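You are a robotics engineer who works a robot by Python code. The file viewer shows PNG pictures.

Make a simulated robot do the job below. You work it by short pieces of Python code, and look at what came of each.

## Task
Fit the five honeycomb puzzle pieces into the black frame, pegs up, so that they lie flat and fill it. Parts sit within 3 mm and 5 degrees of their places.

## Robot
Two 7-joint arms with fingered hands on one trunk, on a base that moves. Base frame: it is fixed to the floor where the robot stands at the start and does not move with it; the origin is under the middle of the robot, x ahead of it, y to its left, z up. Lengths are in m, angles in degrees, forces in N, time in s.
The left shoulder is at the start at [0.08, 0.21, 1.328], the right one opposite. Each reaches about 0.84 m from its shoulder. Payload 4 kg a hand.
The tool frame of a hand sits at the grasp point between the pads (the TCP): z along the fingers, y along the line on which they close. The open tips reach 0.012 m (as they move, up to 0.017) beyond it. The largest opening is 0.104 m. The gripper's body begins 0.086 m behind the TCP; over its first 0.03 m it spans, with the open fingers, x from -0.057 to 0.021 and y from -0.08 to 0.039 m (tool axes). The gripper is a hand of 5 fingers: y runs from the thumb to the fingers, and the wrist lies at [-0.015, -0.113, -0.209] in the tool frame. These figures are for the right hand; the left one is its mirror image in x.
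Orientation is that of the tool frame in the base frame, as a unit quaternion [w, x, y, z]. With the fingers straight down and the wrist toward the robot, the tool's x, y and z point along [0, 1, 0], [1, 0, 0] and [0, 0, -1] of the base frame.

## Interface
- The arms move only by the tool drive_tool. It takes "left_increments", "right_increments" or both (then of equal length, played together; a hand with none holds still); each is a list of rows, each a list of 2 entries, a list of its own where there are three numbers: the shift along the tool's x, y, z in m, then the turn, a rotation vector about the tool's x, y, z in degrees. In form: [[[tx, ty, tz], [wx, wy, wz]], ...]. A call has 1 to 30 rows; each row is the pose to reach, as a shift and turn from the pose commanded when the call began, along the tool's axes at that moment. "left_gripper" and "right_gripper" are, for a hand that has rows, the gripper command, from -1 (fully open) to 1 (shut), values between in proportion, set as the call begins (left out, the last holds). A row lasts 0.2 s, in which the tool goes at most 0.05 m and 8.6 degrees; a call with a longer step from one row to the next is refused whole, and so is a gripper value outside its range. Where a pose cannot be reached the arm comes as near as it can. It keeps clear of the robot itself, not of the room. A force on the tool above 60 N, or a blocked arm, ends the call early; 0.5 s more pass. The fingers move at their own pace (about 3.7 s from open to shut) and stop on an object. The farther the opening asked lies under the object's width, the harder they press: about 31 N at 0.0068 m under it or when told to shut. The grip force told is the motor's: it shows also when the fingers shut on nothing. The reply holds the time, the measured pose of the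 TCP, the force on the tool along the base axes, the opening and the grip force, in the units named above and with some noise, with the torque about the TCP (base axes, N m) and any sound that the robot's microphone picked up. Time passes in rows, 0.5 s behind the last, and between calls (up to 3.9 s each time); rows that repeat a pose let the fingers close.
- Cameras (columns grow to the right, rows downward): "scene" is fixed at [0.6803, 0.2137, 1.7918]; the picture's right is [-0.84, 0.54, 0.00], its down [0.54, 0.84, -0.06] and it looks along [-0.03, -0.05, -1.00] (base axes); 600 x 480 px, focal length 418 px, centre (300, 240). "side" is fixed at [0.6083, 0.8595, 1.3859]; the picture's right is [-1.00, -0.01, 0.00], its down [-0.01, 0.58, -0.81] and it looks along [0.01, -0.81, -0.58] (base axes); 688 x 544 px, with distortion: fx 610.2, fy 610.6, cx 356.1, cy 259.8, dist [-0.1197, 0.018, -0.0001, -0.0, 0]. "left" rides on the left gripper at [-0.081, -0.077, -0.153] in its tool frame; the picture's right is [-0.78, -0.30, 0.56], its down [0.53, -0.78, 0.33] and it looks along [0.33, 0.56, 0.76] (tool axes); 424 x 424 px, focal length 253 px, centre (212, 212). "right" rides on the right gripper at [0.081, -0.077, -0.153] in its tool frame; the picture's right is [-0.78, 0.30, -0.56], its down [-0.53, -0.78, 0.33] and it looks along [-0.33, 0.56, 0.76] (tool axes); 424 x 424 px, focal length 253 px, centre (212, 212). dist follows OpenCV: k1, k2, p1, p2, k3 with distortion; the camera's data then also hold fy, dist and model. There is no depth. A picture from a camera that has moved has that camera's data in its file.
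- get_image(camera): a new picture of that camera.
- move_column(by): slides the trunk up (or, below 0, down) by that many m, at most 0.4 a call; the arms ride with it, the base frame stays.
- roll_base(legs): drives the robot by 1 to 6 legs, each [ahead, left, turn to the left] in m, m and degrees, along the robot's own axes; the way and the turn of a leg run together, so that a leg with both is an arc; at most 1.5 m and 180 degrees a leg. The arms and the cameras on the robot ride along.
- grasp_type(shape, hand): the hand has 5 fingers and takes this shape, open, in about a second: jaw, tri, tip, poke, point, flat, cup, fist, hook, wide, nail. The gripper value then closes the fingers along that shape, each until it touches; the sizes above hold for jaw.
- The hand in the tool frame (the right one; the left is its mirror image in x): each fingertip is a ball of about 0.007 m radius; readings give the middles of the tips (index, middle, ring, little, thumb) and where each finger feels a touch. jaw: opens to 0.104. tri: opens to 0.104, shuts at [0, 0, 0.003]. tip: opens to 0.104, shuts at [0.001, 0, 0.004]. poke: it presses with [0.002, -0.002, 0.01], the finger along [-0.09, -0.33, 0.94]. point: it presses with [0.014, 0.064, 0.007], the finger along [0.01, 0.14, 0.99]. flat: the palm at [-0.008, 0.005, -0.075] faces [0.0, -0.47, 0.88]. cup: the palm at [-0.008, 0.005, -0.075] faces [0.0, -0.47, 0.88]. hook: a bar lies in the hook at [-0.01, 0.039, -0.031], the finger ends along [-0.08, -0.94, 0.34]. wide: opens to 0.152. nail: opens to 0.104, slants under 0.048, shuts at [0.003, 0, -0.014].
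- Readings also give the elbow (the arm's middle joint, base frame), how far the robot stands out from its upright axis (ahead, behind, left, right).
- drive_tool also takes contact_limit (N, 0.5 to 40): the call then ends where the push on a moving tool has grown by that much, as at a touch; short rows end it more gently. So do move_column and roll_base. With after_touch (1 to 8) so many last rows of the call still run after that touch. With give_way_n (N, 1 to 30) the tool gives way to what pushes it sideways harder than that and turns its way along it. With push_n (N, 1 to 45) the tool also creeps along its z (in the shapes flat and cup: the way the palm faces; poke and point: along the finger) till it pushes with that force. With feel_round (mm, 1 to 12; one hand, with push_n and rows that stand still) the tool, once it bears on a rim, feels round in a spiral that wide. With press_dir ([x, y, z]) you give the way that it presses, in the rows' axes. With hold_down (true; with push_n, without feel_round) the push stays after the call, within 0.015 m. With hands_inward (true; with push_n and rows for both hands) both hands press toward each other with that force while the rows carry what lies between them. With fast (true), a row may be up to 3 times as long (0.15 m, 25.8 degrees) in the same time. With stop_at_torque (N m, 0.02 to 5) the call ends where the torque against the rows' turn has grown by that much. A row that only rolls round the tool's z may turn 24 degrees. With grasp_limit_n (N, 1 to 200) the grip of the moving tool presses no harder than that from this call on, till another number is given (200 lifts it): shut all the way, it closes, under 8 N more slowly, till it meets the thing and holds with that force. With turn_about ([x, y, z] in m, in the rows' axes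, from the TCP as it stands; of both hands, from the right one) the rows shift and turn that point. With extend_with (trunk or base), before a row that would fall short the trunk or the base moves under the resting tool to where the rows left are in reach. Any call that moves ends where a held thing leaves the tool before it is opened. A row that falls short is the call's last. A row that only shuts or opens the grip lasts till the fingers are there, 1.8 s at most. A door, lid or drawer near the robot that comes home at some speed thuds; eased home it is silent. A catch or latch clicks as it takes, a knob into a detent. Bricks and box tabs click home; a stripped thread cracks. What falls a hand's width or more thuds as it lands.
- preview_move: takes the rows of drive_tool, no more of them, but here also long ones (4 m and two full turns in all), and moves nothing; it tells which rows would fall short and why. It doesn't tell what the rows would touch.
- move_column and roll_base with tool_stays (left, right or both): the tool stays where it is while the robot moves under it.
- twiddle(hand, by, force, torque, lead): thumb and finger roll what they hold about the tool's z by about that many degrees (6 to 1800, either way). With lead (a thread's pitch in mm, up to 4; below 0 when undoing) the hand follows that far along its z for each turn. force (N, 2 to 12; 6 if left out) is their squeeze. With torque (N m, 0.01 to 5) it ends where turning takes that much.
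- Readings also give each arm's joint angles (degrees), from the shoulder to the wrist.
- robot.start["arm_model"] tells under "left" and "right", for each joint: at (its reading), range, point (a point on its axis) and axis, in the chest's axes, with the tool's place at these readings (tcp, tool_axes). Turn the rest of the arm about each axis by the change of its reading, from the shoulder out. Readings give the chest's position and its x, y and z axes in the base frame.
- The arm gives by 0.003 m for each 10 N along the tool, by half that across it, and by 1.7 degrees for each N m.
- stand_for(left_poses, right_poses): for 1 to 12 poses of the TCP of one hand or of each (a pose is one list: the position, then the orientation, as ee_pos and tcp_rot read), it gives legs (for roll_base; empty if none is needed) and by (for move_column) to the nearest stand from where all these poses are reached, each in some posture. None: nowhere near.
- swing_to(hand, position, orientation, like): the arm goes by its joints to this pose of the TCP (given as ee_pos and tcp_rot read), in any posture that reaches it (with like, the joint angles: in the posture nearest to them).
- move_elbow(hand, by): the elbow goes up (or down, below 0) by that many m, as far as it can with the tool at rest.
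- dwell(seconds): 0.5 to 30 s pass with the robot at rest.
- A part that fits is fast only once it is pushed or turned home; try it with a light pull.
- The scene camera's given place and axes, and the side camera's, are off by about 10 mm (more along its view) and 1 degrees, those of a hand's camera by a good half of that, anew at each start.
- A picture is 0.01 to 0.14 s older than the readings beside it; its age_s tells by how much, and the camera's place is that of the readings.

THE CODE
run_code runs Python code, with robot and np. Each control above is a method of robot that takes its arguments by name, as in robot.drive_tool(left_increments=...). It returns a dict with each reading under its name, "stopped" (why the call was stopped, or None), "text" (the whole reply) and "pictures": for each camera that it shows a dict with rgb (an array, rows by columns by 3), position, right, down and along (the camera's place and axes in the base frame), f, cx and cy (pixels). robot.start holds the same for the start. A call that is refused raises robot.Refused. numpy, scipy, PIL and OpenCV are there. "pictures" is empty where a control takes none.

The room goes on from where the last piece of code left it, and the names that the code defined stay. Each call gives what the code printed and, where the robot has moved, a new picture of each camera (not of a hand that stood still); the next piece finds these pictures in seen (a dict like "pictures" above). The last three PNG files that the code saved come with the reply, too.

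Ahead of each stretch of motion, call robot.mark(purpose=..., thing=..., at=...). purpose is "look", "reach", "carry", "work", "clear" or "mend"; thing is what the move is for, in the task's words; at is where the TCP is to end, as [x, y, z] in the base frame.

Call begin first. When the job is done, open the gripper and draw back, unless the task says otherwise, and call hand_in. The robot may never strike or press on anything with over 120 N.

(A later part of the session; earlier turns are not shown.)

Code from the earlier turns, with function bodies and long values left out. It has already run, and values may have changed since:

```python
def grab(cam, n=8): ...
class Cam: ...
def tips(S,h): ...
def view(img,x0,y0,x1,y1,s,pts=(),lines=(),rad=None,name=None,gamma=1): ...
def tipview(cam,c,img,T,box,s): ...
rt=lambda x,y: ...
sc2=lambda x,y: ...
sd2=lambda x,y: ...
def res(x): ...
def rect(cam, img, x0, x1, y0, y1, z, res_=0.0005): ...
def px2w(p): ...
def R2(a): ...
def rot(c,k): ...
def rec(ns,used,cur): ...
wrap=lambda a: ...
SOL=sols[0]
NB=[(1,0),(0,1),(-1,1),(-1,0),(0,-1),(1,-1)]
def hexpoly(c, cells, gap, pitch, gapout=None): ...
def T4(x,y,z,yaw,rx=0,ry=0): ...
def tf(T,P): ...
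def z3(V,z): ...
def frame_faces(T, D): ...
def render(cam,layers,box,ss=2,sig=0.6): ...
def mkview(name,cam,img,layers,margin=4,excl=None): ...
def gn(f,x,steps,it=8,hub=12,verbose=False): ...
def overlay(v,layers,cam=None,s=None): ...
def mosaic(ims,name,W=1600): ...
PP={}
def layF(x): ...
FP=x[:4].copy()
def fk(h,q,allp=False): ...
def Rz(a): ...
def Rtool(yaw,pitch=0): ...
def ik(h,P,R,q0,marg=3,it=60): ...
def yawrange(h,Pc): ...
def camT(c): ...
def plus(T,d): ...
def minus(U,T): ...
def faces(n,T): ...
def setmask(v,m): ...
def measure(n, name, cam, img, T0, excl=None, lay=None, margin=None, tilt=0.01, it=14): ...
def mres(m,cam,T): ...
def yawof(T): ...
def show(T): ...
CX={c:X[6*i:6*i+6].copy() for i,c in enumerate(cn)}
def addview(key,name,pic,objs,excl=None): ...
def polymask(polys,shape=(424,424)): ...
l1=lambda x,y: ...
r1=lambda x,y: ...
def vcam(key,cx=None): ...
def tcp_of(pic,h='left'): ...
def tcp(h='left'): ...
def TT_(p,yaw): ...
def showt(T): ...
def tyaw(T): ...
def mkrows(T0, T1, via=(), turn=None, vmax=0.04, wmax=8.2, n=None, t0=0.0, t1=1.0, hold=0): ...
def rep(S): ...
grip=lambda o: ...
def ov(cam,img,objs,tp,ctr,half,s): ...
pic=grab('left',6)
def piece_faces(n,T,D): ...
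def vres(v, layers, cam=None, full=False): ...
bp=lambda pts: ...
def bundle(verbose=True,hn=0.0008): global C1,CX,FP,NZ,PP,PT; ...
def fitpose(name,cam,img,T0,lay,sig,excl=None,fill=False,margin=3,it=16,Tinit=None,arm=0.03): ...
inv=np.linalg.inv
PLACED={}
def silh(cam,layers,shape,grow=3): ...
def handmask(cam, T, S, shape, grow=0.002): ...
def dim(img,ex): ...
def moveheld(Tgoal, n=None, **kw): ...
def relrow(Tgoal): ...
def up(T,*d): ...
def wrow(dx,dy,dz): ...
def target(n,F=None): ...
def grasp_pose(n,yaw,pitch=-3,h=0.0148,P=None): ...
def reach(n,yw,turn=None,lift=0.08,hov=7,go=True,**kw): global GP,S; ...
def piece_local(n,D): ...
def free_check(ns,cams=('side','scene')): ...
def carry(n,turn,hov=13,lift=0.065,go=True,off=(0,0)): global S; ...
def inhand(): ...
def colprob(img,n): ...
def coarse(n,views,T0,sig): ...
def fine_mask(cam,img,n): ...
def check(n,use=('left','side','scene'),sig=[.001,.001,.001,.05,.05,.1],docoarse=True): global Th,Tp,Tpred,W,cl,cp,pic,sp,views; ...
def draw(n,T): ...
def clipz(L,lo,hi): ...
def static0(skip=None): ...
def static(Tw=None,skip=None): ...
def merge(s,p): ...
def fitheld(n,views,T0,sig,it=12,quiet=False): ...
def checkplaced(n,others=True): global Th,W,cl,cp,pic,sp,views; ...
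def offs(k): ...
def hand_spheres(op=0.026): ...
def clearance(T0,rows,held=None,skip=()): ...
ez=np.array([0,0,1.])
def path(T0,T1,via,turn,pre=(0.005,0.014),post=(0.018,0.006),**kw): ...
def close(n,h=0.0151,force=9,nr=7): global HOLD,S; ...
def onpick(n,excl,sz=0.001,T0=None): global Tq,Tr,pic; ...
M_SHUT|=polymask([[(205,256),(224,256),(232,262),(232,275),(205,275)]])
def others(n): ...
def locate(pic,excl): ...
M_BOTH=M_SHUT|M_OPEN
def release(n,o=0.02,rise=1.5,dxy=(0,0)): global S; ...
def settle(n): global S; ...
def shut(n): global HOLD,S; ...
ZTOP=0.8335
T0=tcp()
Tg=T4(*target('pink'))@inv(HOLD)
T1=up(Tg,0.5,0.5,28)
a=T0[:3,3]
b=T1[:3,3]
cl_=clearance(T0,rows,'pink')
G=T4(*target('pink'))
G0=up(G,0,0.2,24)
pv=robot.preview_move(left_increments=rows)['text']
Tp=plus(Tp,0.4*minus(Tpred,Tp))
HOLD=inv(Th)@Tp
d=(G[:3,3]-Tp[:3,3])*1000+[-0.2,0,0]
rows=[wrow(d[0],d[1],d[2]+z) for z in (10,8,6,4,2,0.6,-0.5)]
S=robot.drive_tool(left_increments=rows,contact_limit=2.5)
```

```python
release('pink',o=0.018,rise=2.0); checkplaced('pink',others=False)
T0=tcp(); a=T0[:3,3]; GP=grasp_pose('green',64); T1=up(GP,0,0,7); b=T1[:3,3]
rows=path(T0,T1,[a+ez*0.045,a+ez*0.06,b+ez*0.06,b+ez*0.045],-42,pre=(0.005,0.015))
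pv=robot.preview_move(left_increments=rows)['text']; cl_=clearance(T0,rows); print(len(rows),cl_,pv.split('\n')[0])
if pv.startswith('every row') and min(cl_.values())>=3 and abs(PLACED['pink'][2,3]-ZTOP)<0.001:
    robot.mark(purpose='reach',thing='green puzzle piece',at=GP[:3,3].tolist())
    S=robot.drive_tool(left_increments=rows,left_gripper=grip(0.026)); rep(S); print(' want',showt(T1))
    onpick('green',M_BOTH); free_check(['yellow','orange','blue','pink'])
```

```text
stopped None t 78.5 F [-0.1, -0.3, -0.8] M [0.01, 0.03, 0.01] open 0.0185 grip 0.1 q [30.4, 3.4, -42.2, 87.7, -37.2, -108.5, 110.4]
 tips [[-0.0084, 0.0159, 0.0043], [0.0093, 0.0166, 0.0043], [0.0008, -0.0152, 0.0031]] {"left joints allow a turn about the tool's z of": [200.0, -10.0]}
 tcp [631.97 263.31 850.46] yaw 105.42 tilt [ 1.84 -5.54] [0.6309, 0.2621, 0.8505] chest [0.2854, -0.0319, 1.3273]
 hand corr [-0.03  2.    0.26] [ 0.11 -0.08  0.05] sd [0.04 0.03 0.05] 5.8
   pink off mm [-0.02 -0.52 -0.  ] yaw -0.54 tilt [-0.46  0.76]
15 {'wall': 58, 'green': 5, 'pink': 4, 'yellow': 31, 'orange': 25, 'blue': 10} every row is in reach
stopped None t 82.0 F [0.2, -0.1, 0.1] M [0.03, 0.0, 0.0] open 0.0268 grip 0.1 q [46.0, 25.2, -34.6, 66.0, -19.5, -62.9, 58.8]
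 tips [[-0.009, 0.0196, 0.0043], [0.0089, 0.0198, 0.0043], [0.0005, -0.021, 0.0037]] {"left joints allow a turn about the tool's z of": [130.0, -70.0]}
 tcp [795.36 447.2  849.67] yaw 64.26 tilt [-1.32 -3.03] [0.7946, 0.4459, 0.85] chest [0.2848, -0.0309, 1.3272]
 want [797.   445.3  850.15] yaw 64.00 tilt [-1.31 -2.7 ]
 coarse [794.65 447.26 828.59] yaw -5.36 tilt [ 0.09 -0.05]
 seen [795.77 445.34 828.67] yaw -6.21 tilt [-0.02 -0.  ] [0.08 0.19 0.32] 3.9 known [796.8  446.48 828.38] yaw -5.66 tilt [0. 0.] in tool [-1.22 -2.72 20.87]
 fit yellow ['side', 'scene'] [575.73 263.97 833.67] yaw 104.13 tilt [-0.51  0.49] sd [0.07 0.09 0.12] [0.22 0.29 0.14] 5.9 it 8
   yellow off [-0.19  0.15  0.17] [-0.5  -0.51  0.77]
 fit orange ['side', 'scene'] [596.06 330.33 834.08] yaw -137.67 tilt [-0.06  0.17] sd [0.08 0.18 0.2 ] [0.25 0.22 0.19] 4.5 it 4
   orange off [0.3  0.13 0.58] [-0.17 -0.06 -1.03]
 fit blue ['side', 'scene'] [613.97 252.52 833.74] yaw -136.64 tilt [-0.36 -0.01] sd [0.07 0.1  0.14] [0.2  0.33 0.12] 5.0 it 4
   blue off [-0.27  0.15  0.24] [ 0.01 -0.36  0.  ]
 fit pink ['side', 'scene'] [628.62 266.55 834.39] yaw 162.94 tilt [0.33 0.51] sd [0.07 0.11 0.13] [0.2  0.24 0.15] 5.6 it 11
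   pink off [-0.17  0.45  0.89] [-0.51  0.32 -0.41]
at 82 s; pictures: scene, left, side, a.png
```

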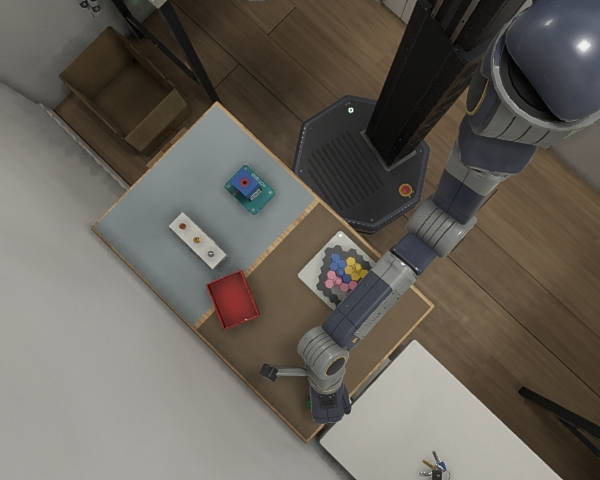

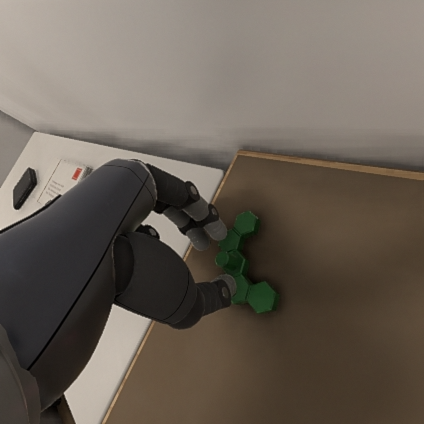

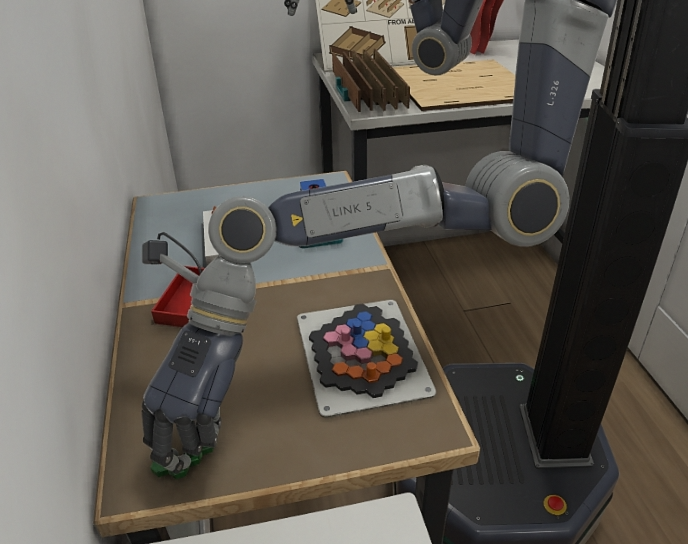

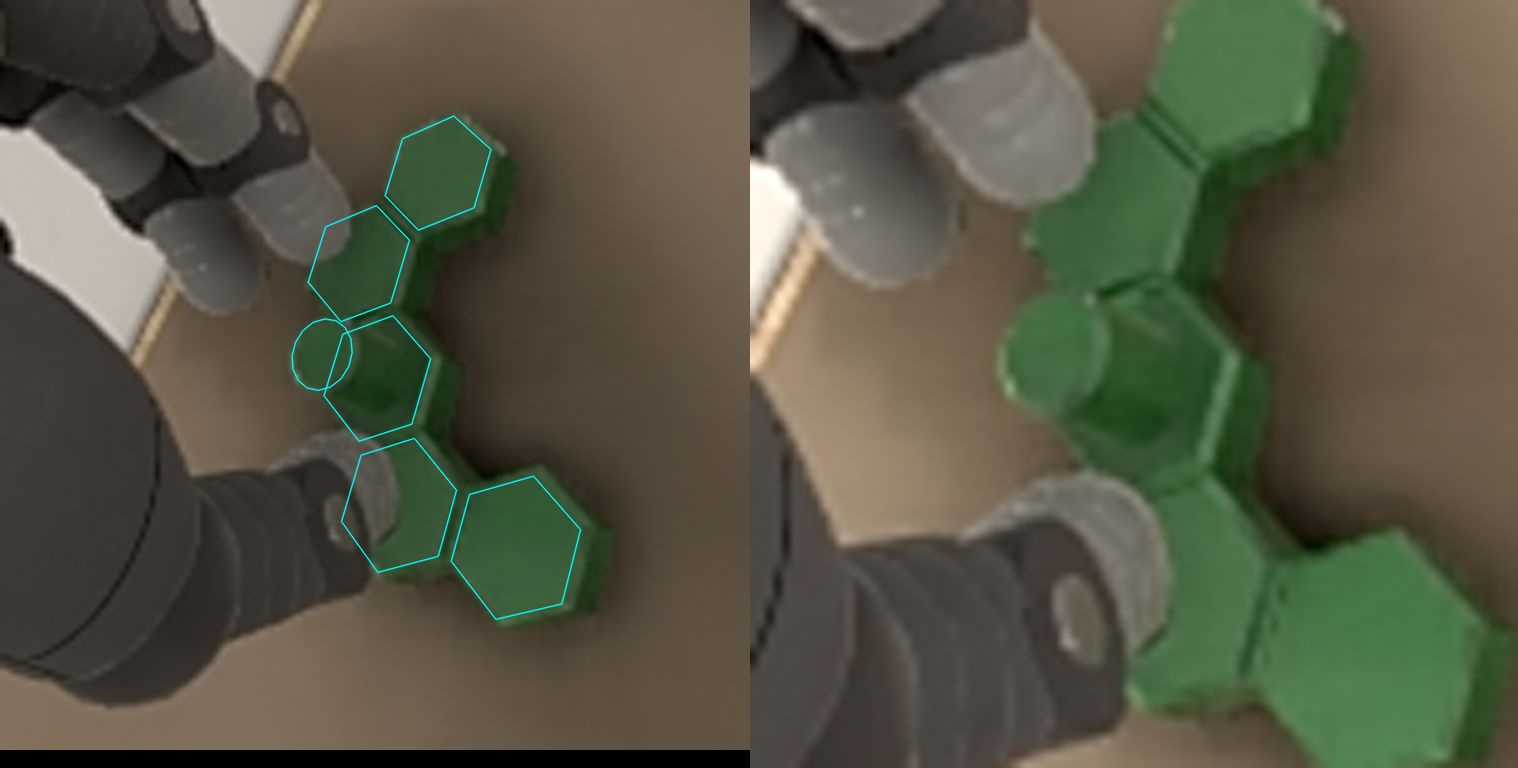

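```python
AIM=np.array([0.0007,0.0010,0.0150])
def settle(n):
    global S
    d=(inv(Tr)@Tq)[:3,3]-AIM
    S=robot.drive_tool(left_increments=[[(d*[0.8,0.8,0.6]).tolist(),[0,0,0]],[d.tolist(),[0,0,0]]],left_gripper=grip(0.014)); rep(S)
    onpick(n,M_BOTH,T0=Tq)
def shut(n):
    global S,HOLD
    p=(inv(Tr)@Tq)[:3,3]; d=p-AIM; d=np.where(np.abs(d)<[0.0005,0.0008,0.001],0,d*0.8); print(' trim',(d*1000).round(2))
    S=robot.drive_tool(left_increments=[[d.tolist(),[0,0,0]]]*(5 if d.any() else 1),left_gripper=1,grasp_limit_n=9); rep(S)
    onpick(n,M_SHUT,T0=Tq); HOLD=inv(Tr)@Tq
settle('green')
if np.abs((inv(Tr)@Tq)[:3,3]-AIM).max()<0.0018: shut('green')
```

```text
stopped None t 82.9 F [0.1, -0.1, -0.6] M [0.02, 0.01, 0.01] open 0.0168 grip 7.6 q [45.4, 24.9, -34.7, 65.3, -20.1, -62.4, 59.9]
 tips [[-0.0091, 0.015, 0.0037], [0.0091, 0.0145, 0.0043], [-0.0001, -0.0152, 0.0025]] {"left joints allow a turn about the tool's z of": [130.0, -70.0]}
 tcp [795.75 443.11 844.32] yaw 64.43 tilt [-1.43 -2.84] [0.7954, 0.4419, 0.8444] chest [0.2847, -0.0309, 1.3272]
 coarse [794.08 447.81 828.84] yaw -4.58 tilt [ 0.03 -0.07]
 seen [794.93 447.59 829.16] yaw -6.04 tilt [-0.02 -0.05] [0.11 0.25 0.38] 5.1 known [796.8  446.48 828.38] yaw -5.66 tilt [0. 0.] in tool [ 2.69  2.84 15.34]
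at 83 s; pictures: scene, left, side, a.png
```

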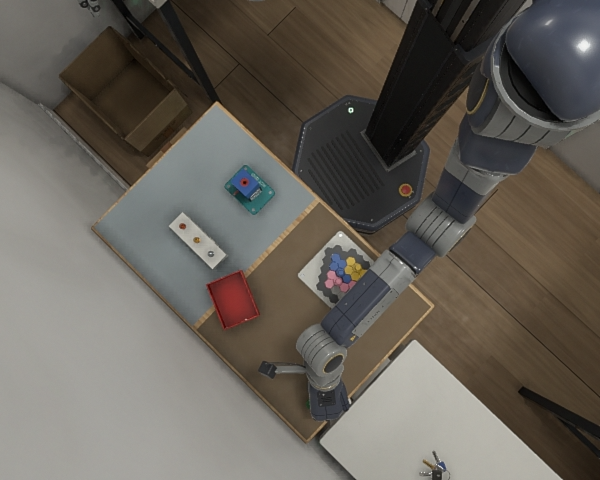

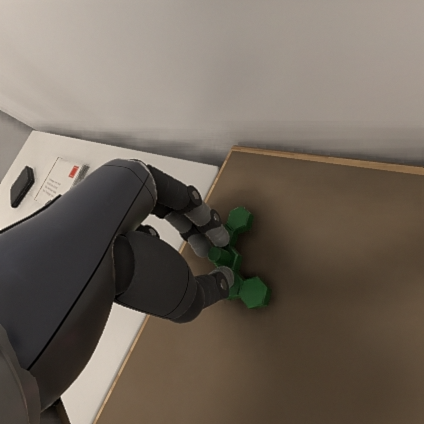

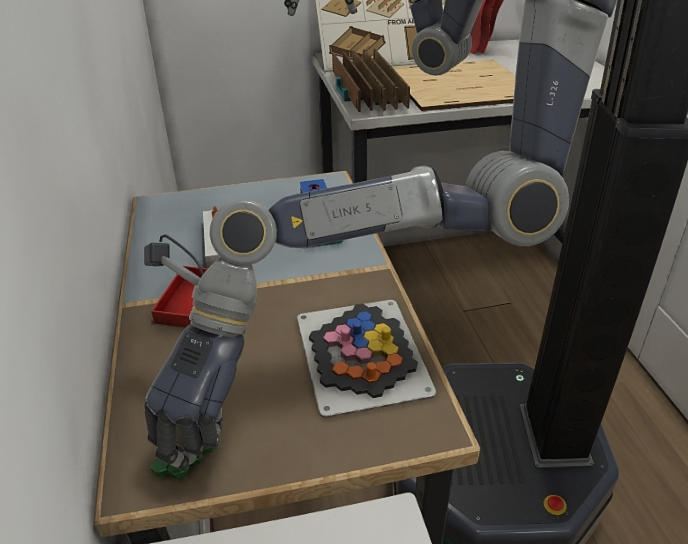

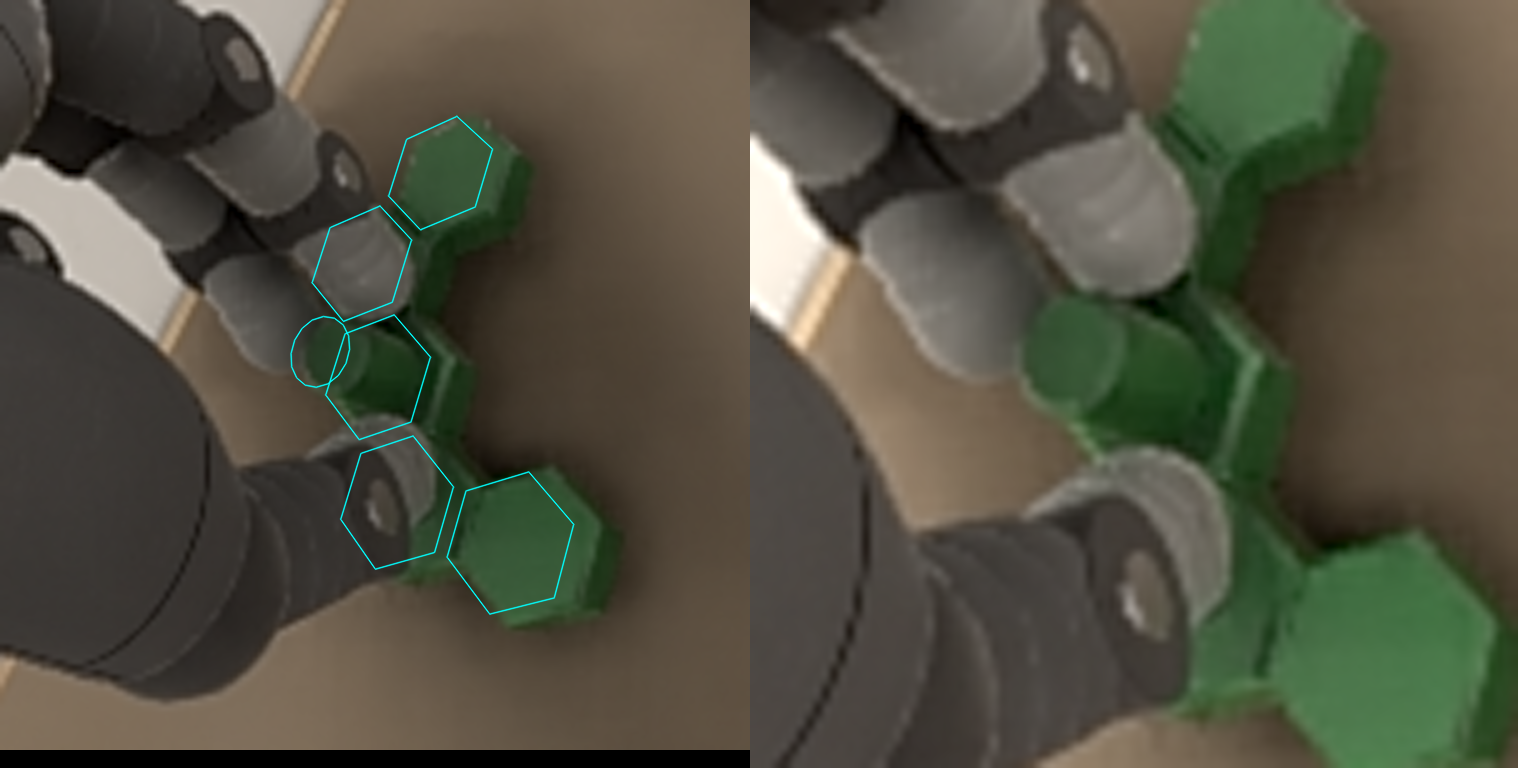

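```python
def onpick(n,excl,sz=0.001,T0=None):
    global pic,Tq,Tr
    pic=grab('left',8); Tr=tcp_of(pic); c=Cam(pic).mod(CX['left'])
    T0=up(T4(*PP[n]),0,0,0.7) if T0 is None else T0
    Ti=coarse(n,[('left',c,pic['rgb'],excl)],T0,[.003,.003,.0002,.001,.001,.5])
    ms=[fitpose('left',c,pic['rgb'],T0,lambda T:faces(n,T),[.003,.003,sz,.003,.003,.5],excl,Tinit=t_) for t_ in (T0,Ti,up(Ti,*(Tr[:3,:3]@[-1.8,-1.2,0])))]
    m=min(ms,key=lambda m:m['rms']); Tq=m['T']
    print(' seen',show(Tq),(m['sd'][:3]*1000).round(2),[round(k['rms'],1) for k in ms],'in tool',((inv(Tr)@Tq)[:3,3]*1000).round(2))
    mosaic([ov(c,pic['rgb'],[(n,Tq)],None,Tq[:3,3],75,5),ov(c,pic['rgb']*1.5,[],None,Tq[:3,3],48,8)],'a.png')
onpick('green',M_BOTH,T0=T4(0.7958,0.4453,0.8290,np.radians(-6.1)))
```

```text
coarse [794.53 447.38 828.95] yaw -5.05 tilt [ 0.06 -0.05]
 seen [796.32 445.16 829.71] yaw -5.89 tilt [-0.02 -0.  ] [0.1  0.21 0.34] [np.float64(3.6), np.float64(3.7), np.float64(3.6)] in tool [ 0.39  1.28 14.71]
at 83 s; pictures: a.png
```

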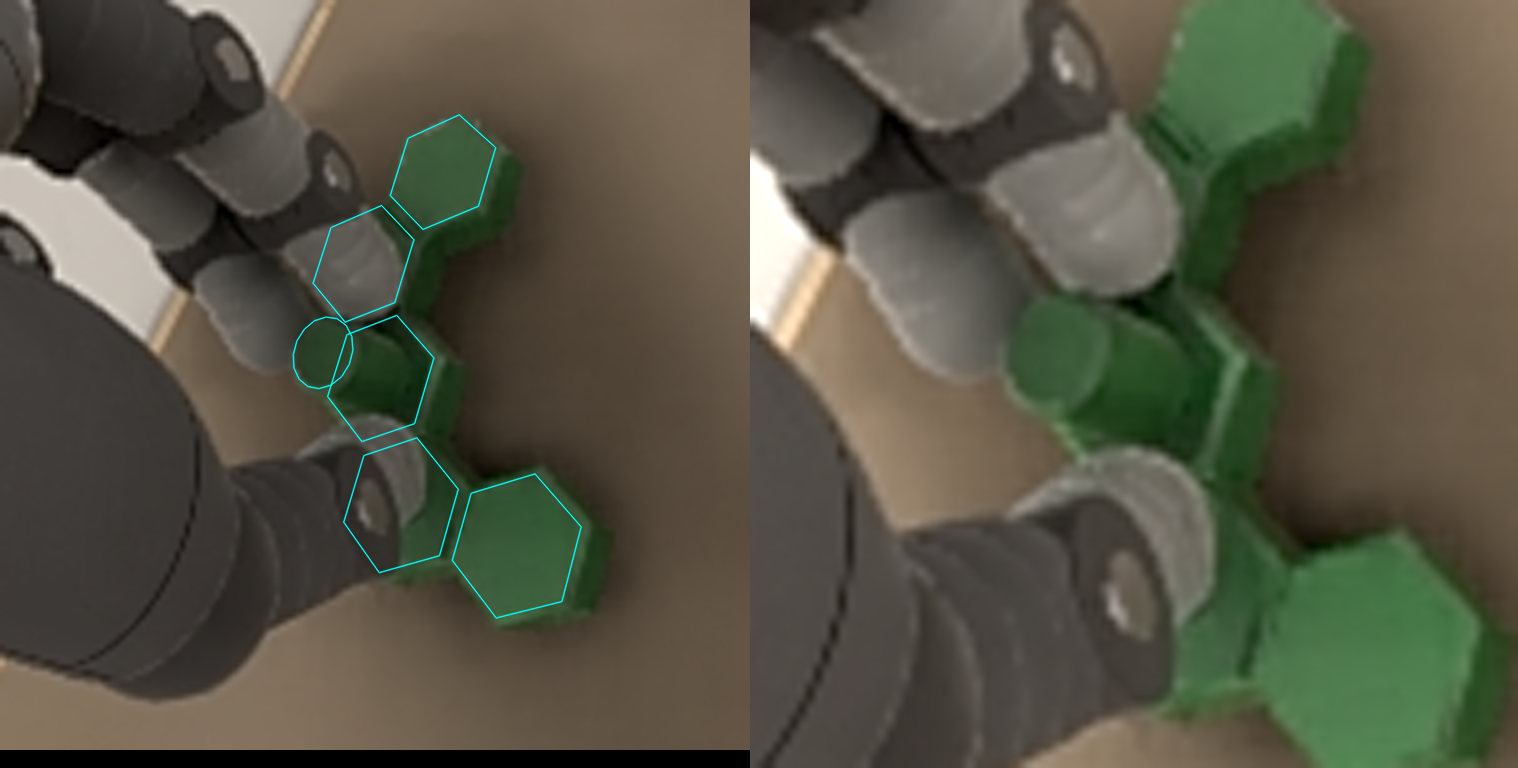

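```python
shut('green'); picG=pic
```

```text
trim [0. 0. 0.]
stopped None t 84.2 F [0.3, 0.0, 0.1] M [-0.02, -0.01, 0.0] open 0.0046 grip 6.9 q [45.4, 24.9, -34.7, 65.3, -20.0, -62.4, 59.8]
 tips [[-0.0087, 0.0066, 0.004], [0.0097, 0.0081, 0.0033], [0.0008, -0.0105, 0.003]] {'left_mean force': [0.11, 0.05, 0.26], 'left_touch': [[-0.0051, 0.0031, 0.0042], [0.0059, 0.0049, 0.0032], None, None, [0.0001, -0.0051, 0.0031]], 'right_mean force': [-0.08, -0.04, -0.04], "left joints allow a turn about the tool's z of": [130.0, -70.0]}
 tcp [795.84 443.35 844.56] yaw 64.43 tilt [-1.43 -2.86] [0.7954, 0.442, 0.8446] chest [0.2847, -0.0309, 1.3272]
 coarse [793.3  445.67 829.45] yaw -1.90 tilt [ 0.03 -0.09]
 seen [794.96 443.31 829.81] yaw -2.45 tilt [-0.09 -0.04] [0.09 0.18 0.29] [np.float64(3.5), np.float64(4.2), np.float64(3.5)] in tool [ 0.79 -1.24 14.7 ]
at 84 s; pictures: scene, left, side, a.png
```

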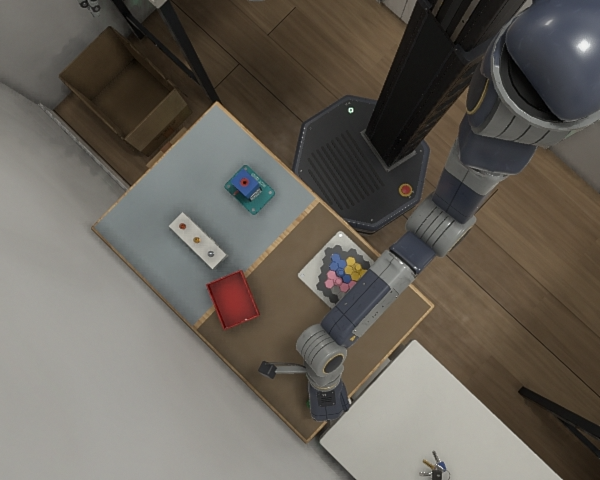

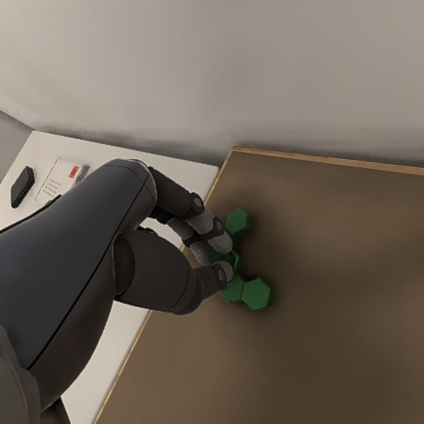

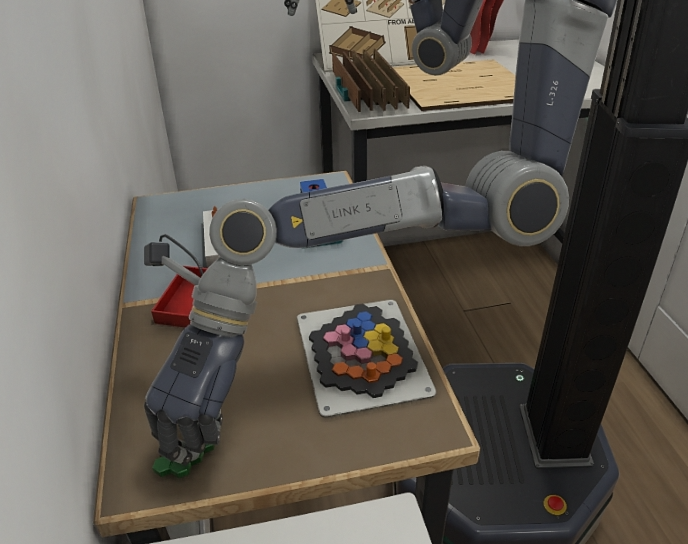

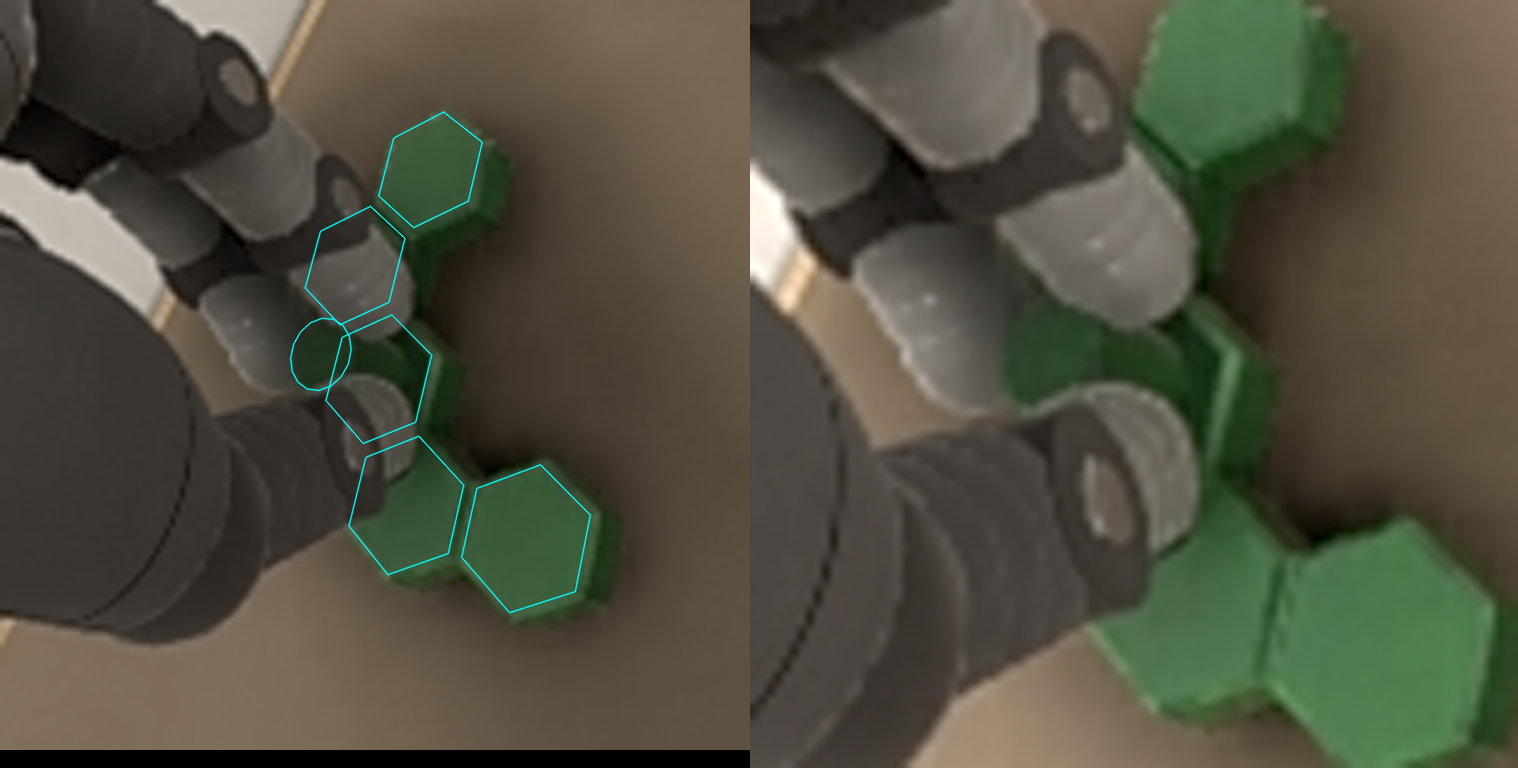

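```python
for k in PLACED: PLACED[k]=T4(*PLACED[k][:2,3]-[0,(PLACED[k][2,3]-ZTOP)*0.8],ZTOP,np.radians(yawof(PLACED[k])))
T0=tcp(); Tg=T4(*target('green'))@inv(HOLD); T1=up(Tg,0.5,0,28); a=T0[:3,3]; b=T1[:3,3]
rows=path(T0,T1,[a+ez*0.045,a+ez*0.06,b+ez*0.03,b+ez*0.02],-74,t0=0.0,t1=0.95,post=(0.006,))
pv=robot.preview_move(left_increments=rows)['text']; cl_=clearance(T0,rows,'green'); print(len(rows),cl_,pv.split('\n')[0],showt(T1))
if pv.startswith('every row') and min(cl_.values())>=3 and len(rows)<=30:
    robot.mark(purpose='carry',thing='green puzzle piece',at=Tg[:3,3].tolist())
    S=robot.drive_tool(left_increments=rows); rep(S)
    check('green',docoarse=False)
```

```text
15 {'wall': 60, 'pink': 6, 'yellow': 19, 'orange': 5, 'blue': 24} every row is in reach [620.34 304.16 876.24] yaw -9.77 tilt [-3.08  0.52]
stopped None t 87.6 F [-0.6, -0.1, 0.2] M [-0.01, -0.03, -0.02] open 0.0039 grip 8.8 q [75.9, -14.2, -20.5, 106.9, 32.5, -77.9, -69.3]
 tips [[-0.0078, 0.0067, 0.0037], [0.0087, 0.0057, 0.0041], [0.0001, -0.01, 0.0017]] {'left_touch': [[-0.0052, 0.004, 0.0035], [0.0047, 0.004, 0.0034], None, None, [0.001, -0.0053, 0.0025]], "left joints allow a turn about the tool's z of": [210.0, -120.0]}
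 tcp [620.74 303.86 877.12] yaw -10.14 tilt [-3.14  0.84] [0.62, 0.3038, 0.8778] chest [0.2836, -0.0308, 1.327]
 hand corr [-0.46 -0.84 -0.24] [ 0.16 -0.05  0.11] sd [0.02 0.01 0.04] 5.6
 pred [619.92 303.71 862.22] yaw -76.91 tilt [-0.12  0.13]
 fit green ['left', 'side', 'scene'] [620.07 304.48 861.29] yaw -81.12 tilt [-0.54 -0.39] sd [0.09 0.07 0.13] [0.55 0.28 0.15] 7.8 it 11
 goal [619.55 305.01 833.5 ] yaw -76.64 tilt [0. 0.]
 in hand [ 1.58 -1.28 15.62] axis [-0.58  2.8 ] yaw -71.1
at 88 s; pictures: scene, left, side, a.png
```

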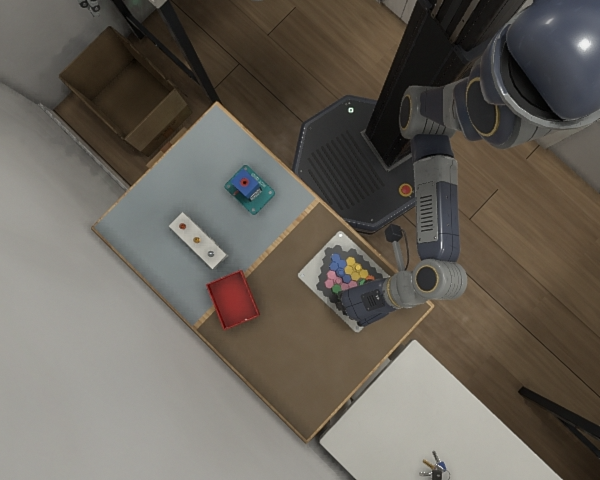

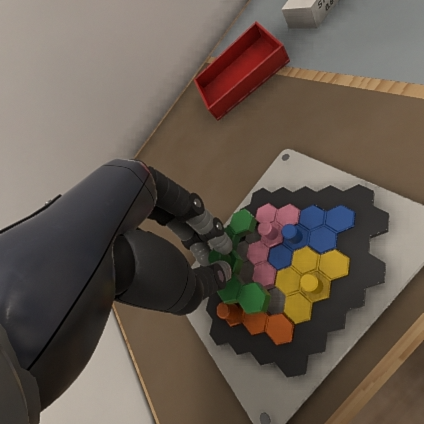

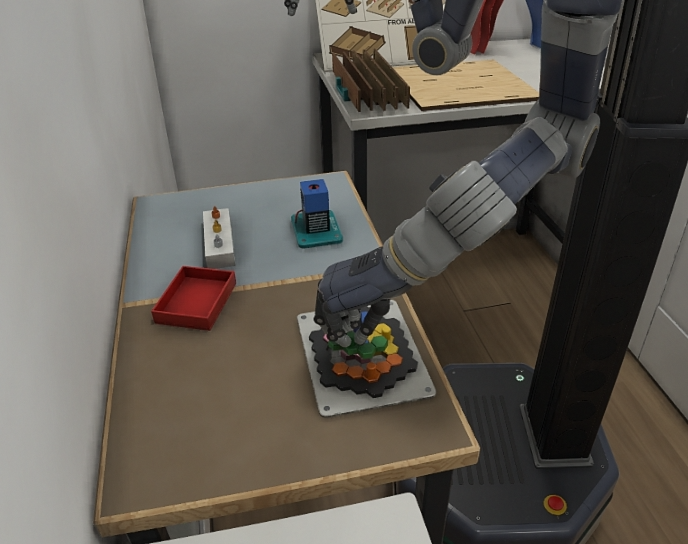

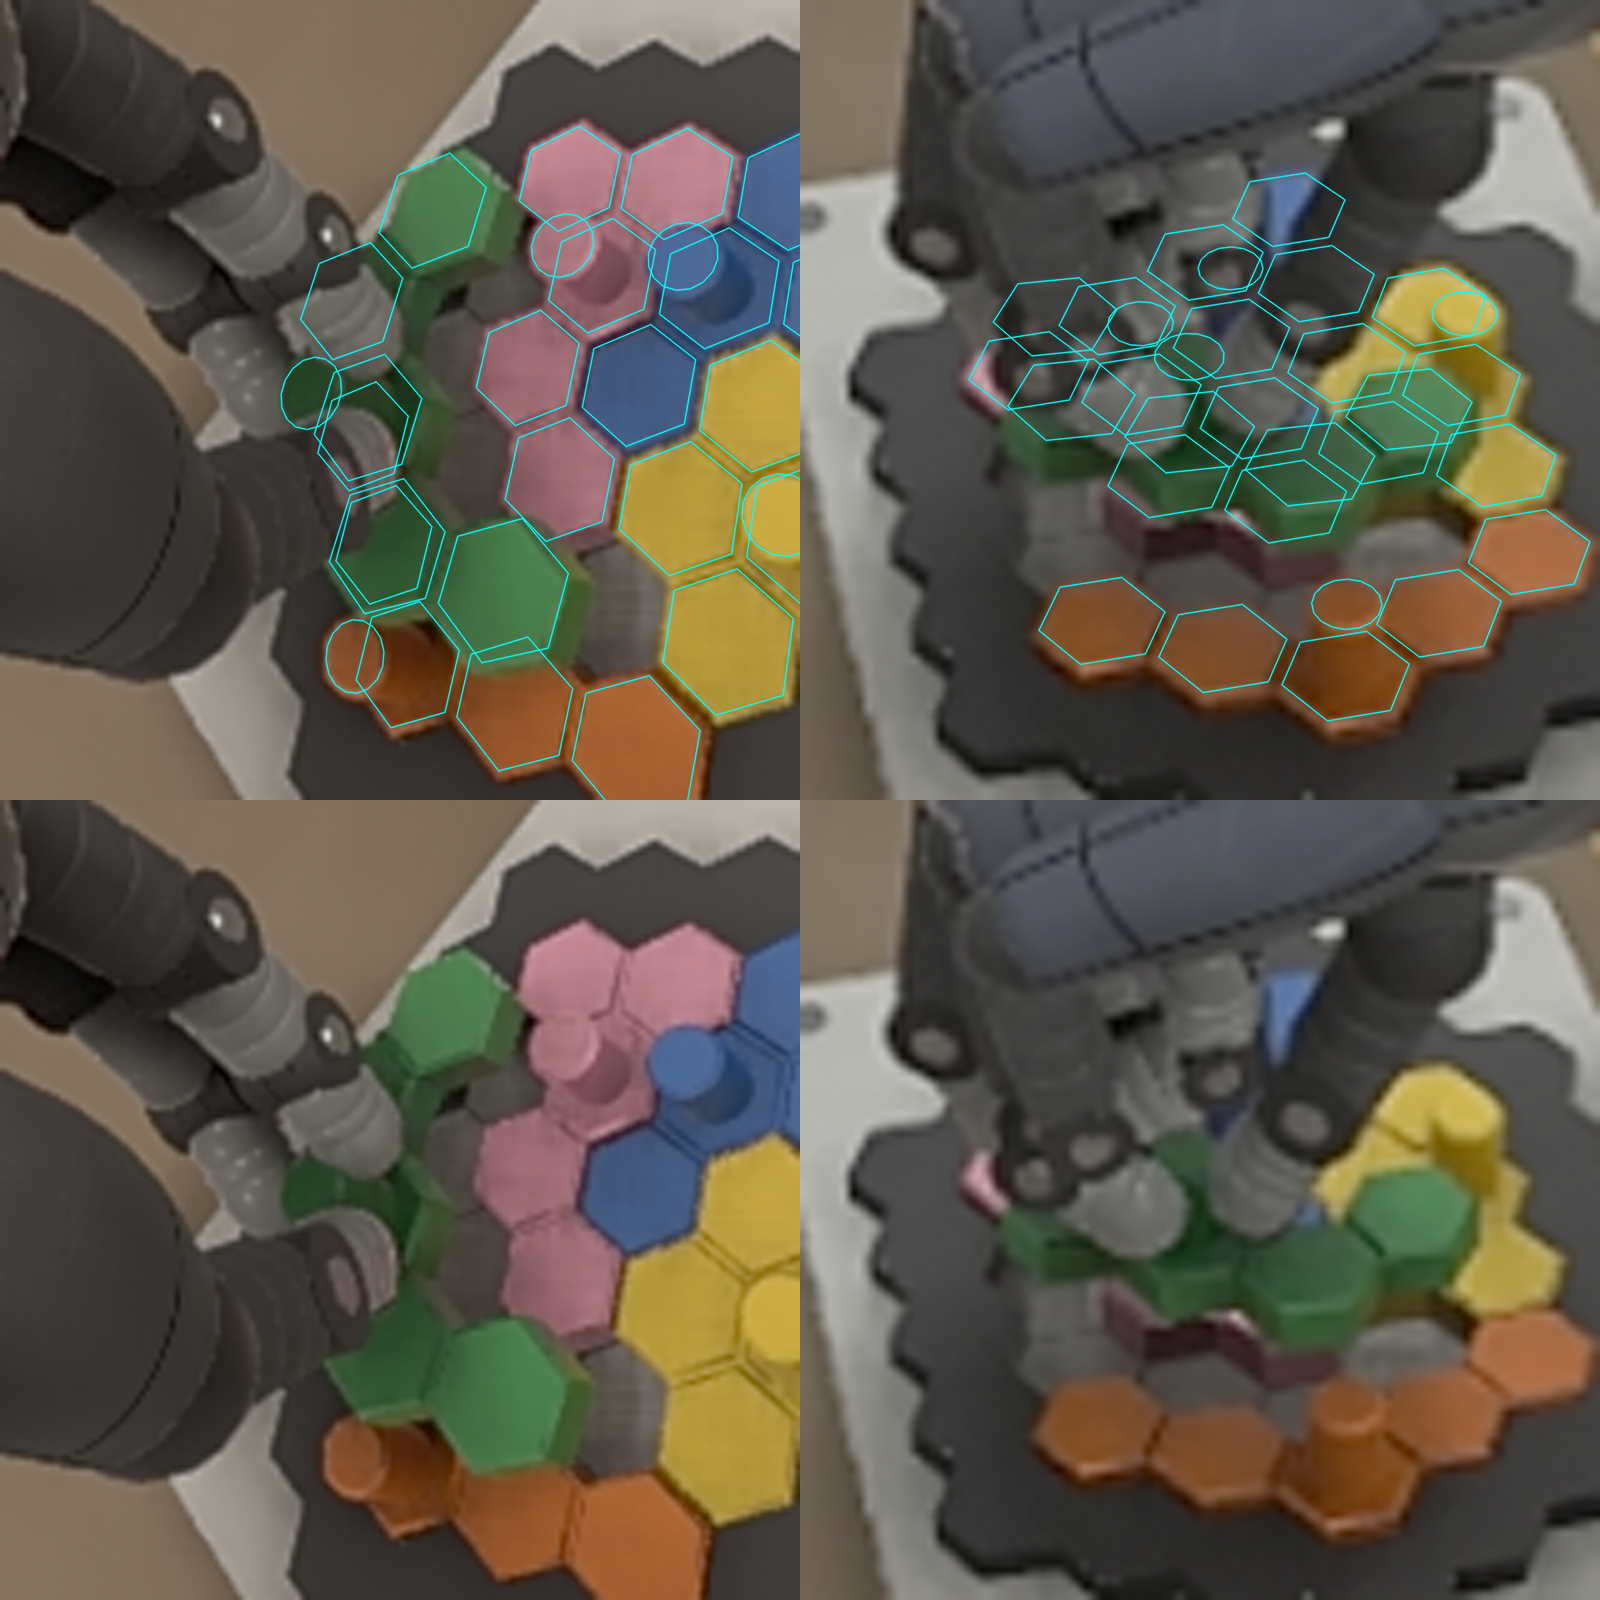

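```python
Tp=fitheld('green',views,plus(Tp,np.array([0,-0.0007,0.0005,0,0,-0.02])),[.001,.001,.001,.03,.03,.1],it=16); inhand()
others('green')
from scipy.optimize import linprog
def bestpose(n,verbose=True):
    # pose (dx,dy,dyaw about the peg) with the widest least gap to frame and neighbours
    G=T4(*target(n)); Ft=T4(*FP); own={c:k for k in SOL for c in SOL[k][2]}; A_=[];b_=[];lab=[]
    for c in SOL[n][2]:
        V,_=hexpoly(c,[c],0,0.02); V=tf(Ft,z3(V,0.0089))
        for i in range(6):
            o=own.get((c[0]+NB[i][0],c[1]+NB[i][1]),'F')
            if o==n or (o!='F' and o not in PLACED): continue
            nv=R2(FP[3])@[np.cos(i*np.pi/3),np.sin(i*np.pi/3)]
            for p in (V[i],V[(i+1)%6]):
                sh=0 if o=='F' else (tf(PLACED[o]@inv(T4(*target(o))),p)-p)[:2]@nv*1000
                r=(p-G[:3,3])[:2]*1000; A_.append([nv[0],nv[1],np.radians(1)*(-r[1]*nv[0]+r[0]*nv[1]),1]); b_.append(0.6+sh); lab.append((c,i,o))
    A_=np.array(A_); b_=np.array(b_); r=linprog([0,0,0,-1],A_ub=A_,b_ub=b_,bounds=[(None,None)]*4); x=r.x
    if verbose:
        g=b_-A_[:,:3]@x[:3]; print(' best offset',x[:3].round(2),'least gap',x[3].round(2),[(lab[i],round(g[i],2)) for i in np.argsort(g)[:6]])
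    return plus(G,np.array([x[0]/1000,x[1]/1000,0,0,0,np.radians(x[2])]))
GB=bestpose('green'); draw('green',Tp)
```

```text
fit green ['left', 'side', 'scene'] [620.25 304.14 860.92] yaw -83.02 tilt [1.8  0.81] sd [0.07 0.06 0.11] [0.43 0.24 0.13] 6.4 it 9
 in hand [ 1.27 -1.07 16.01] axis [1.   4.89] yaw -72.95
   yellow off mm [-0.29  0.1   0.11] yaw 0.21 tilt [0.01 0.24]
   orange off mm [ 0.28 -0.29  0.08] yaw -1.01 tilt [ 0.22 -0.04]
   blue off mm [-0.74  0.05  0.37] yaw 0.07 tilt [-0.71  0.73]
   pink off mm [ 0.21 -0.38  0.03] yaw -0.86 tilt [-0.5   0.33]
 best offset [ 0.31 -0.47 -0.86] least gap 0.08 [(((2, 2), 5, 'pink'), np.float64(0.08)), (((1, 1), 2, 'orange'), np.float64(0.08)), (((1, 2), 1, 'F'), np.float64(0.08)), (((1, 1), 5, 'pink'), np.float64(0.08)), (((2, 2), 5, 'pink'), np.float64(0.08)), (((1, 1), 5, 'pink'), np.float64(0.08))]
at 88 s; pictures: a.png
```

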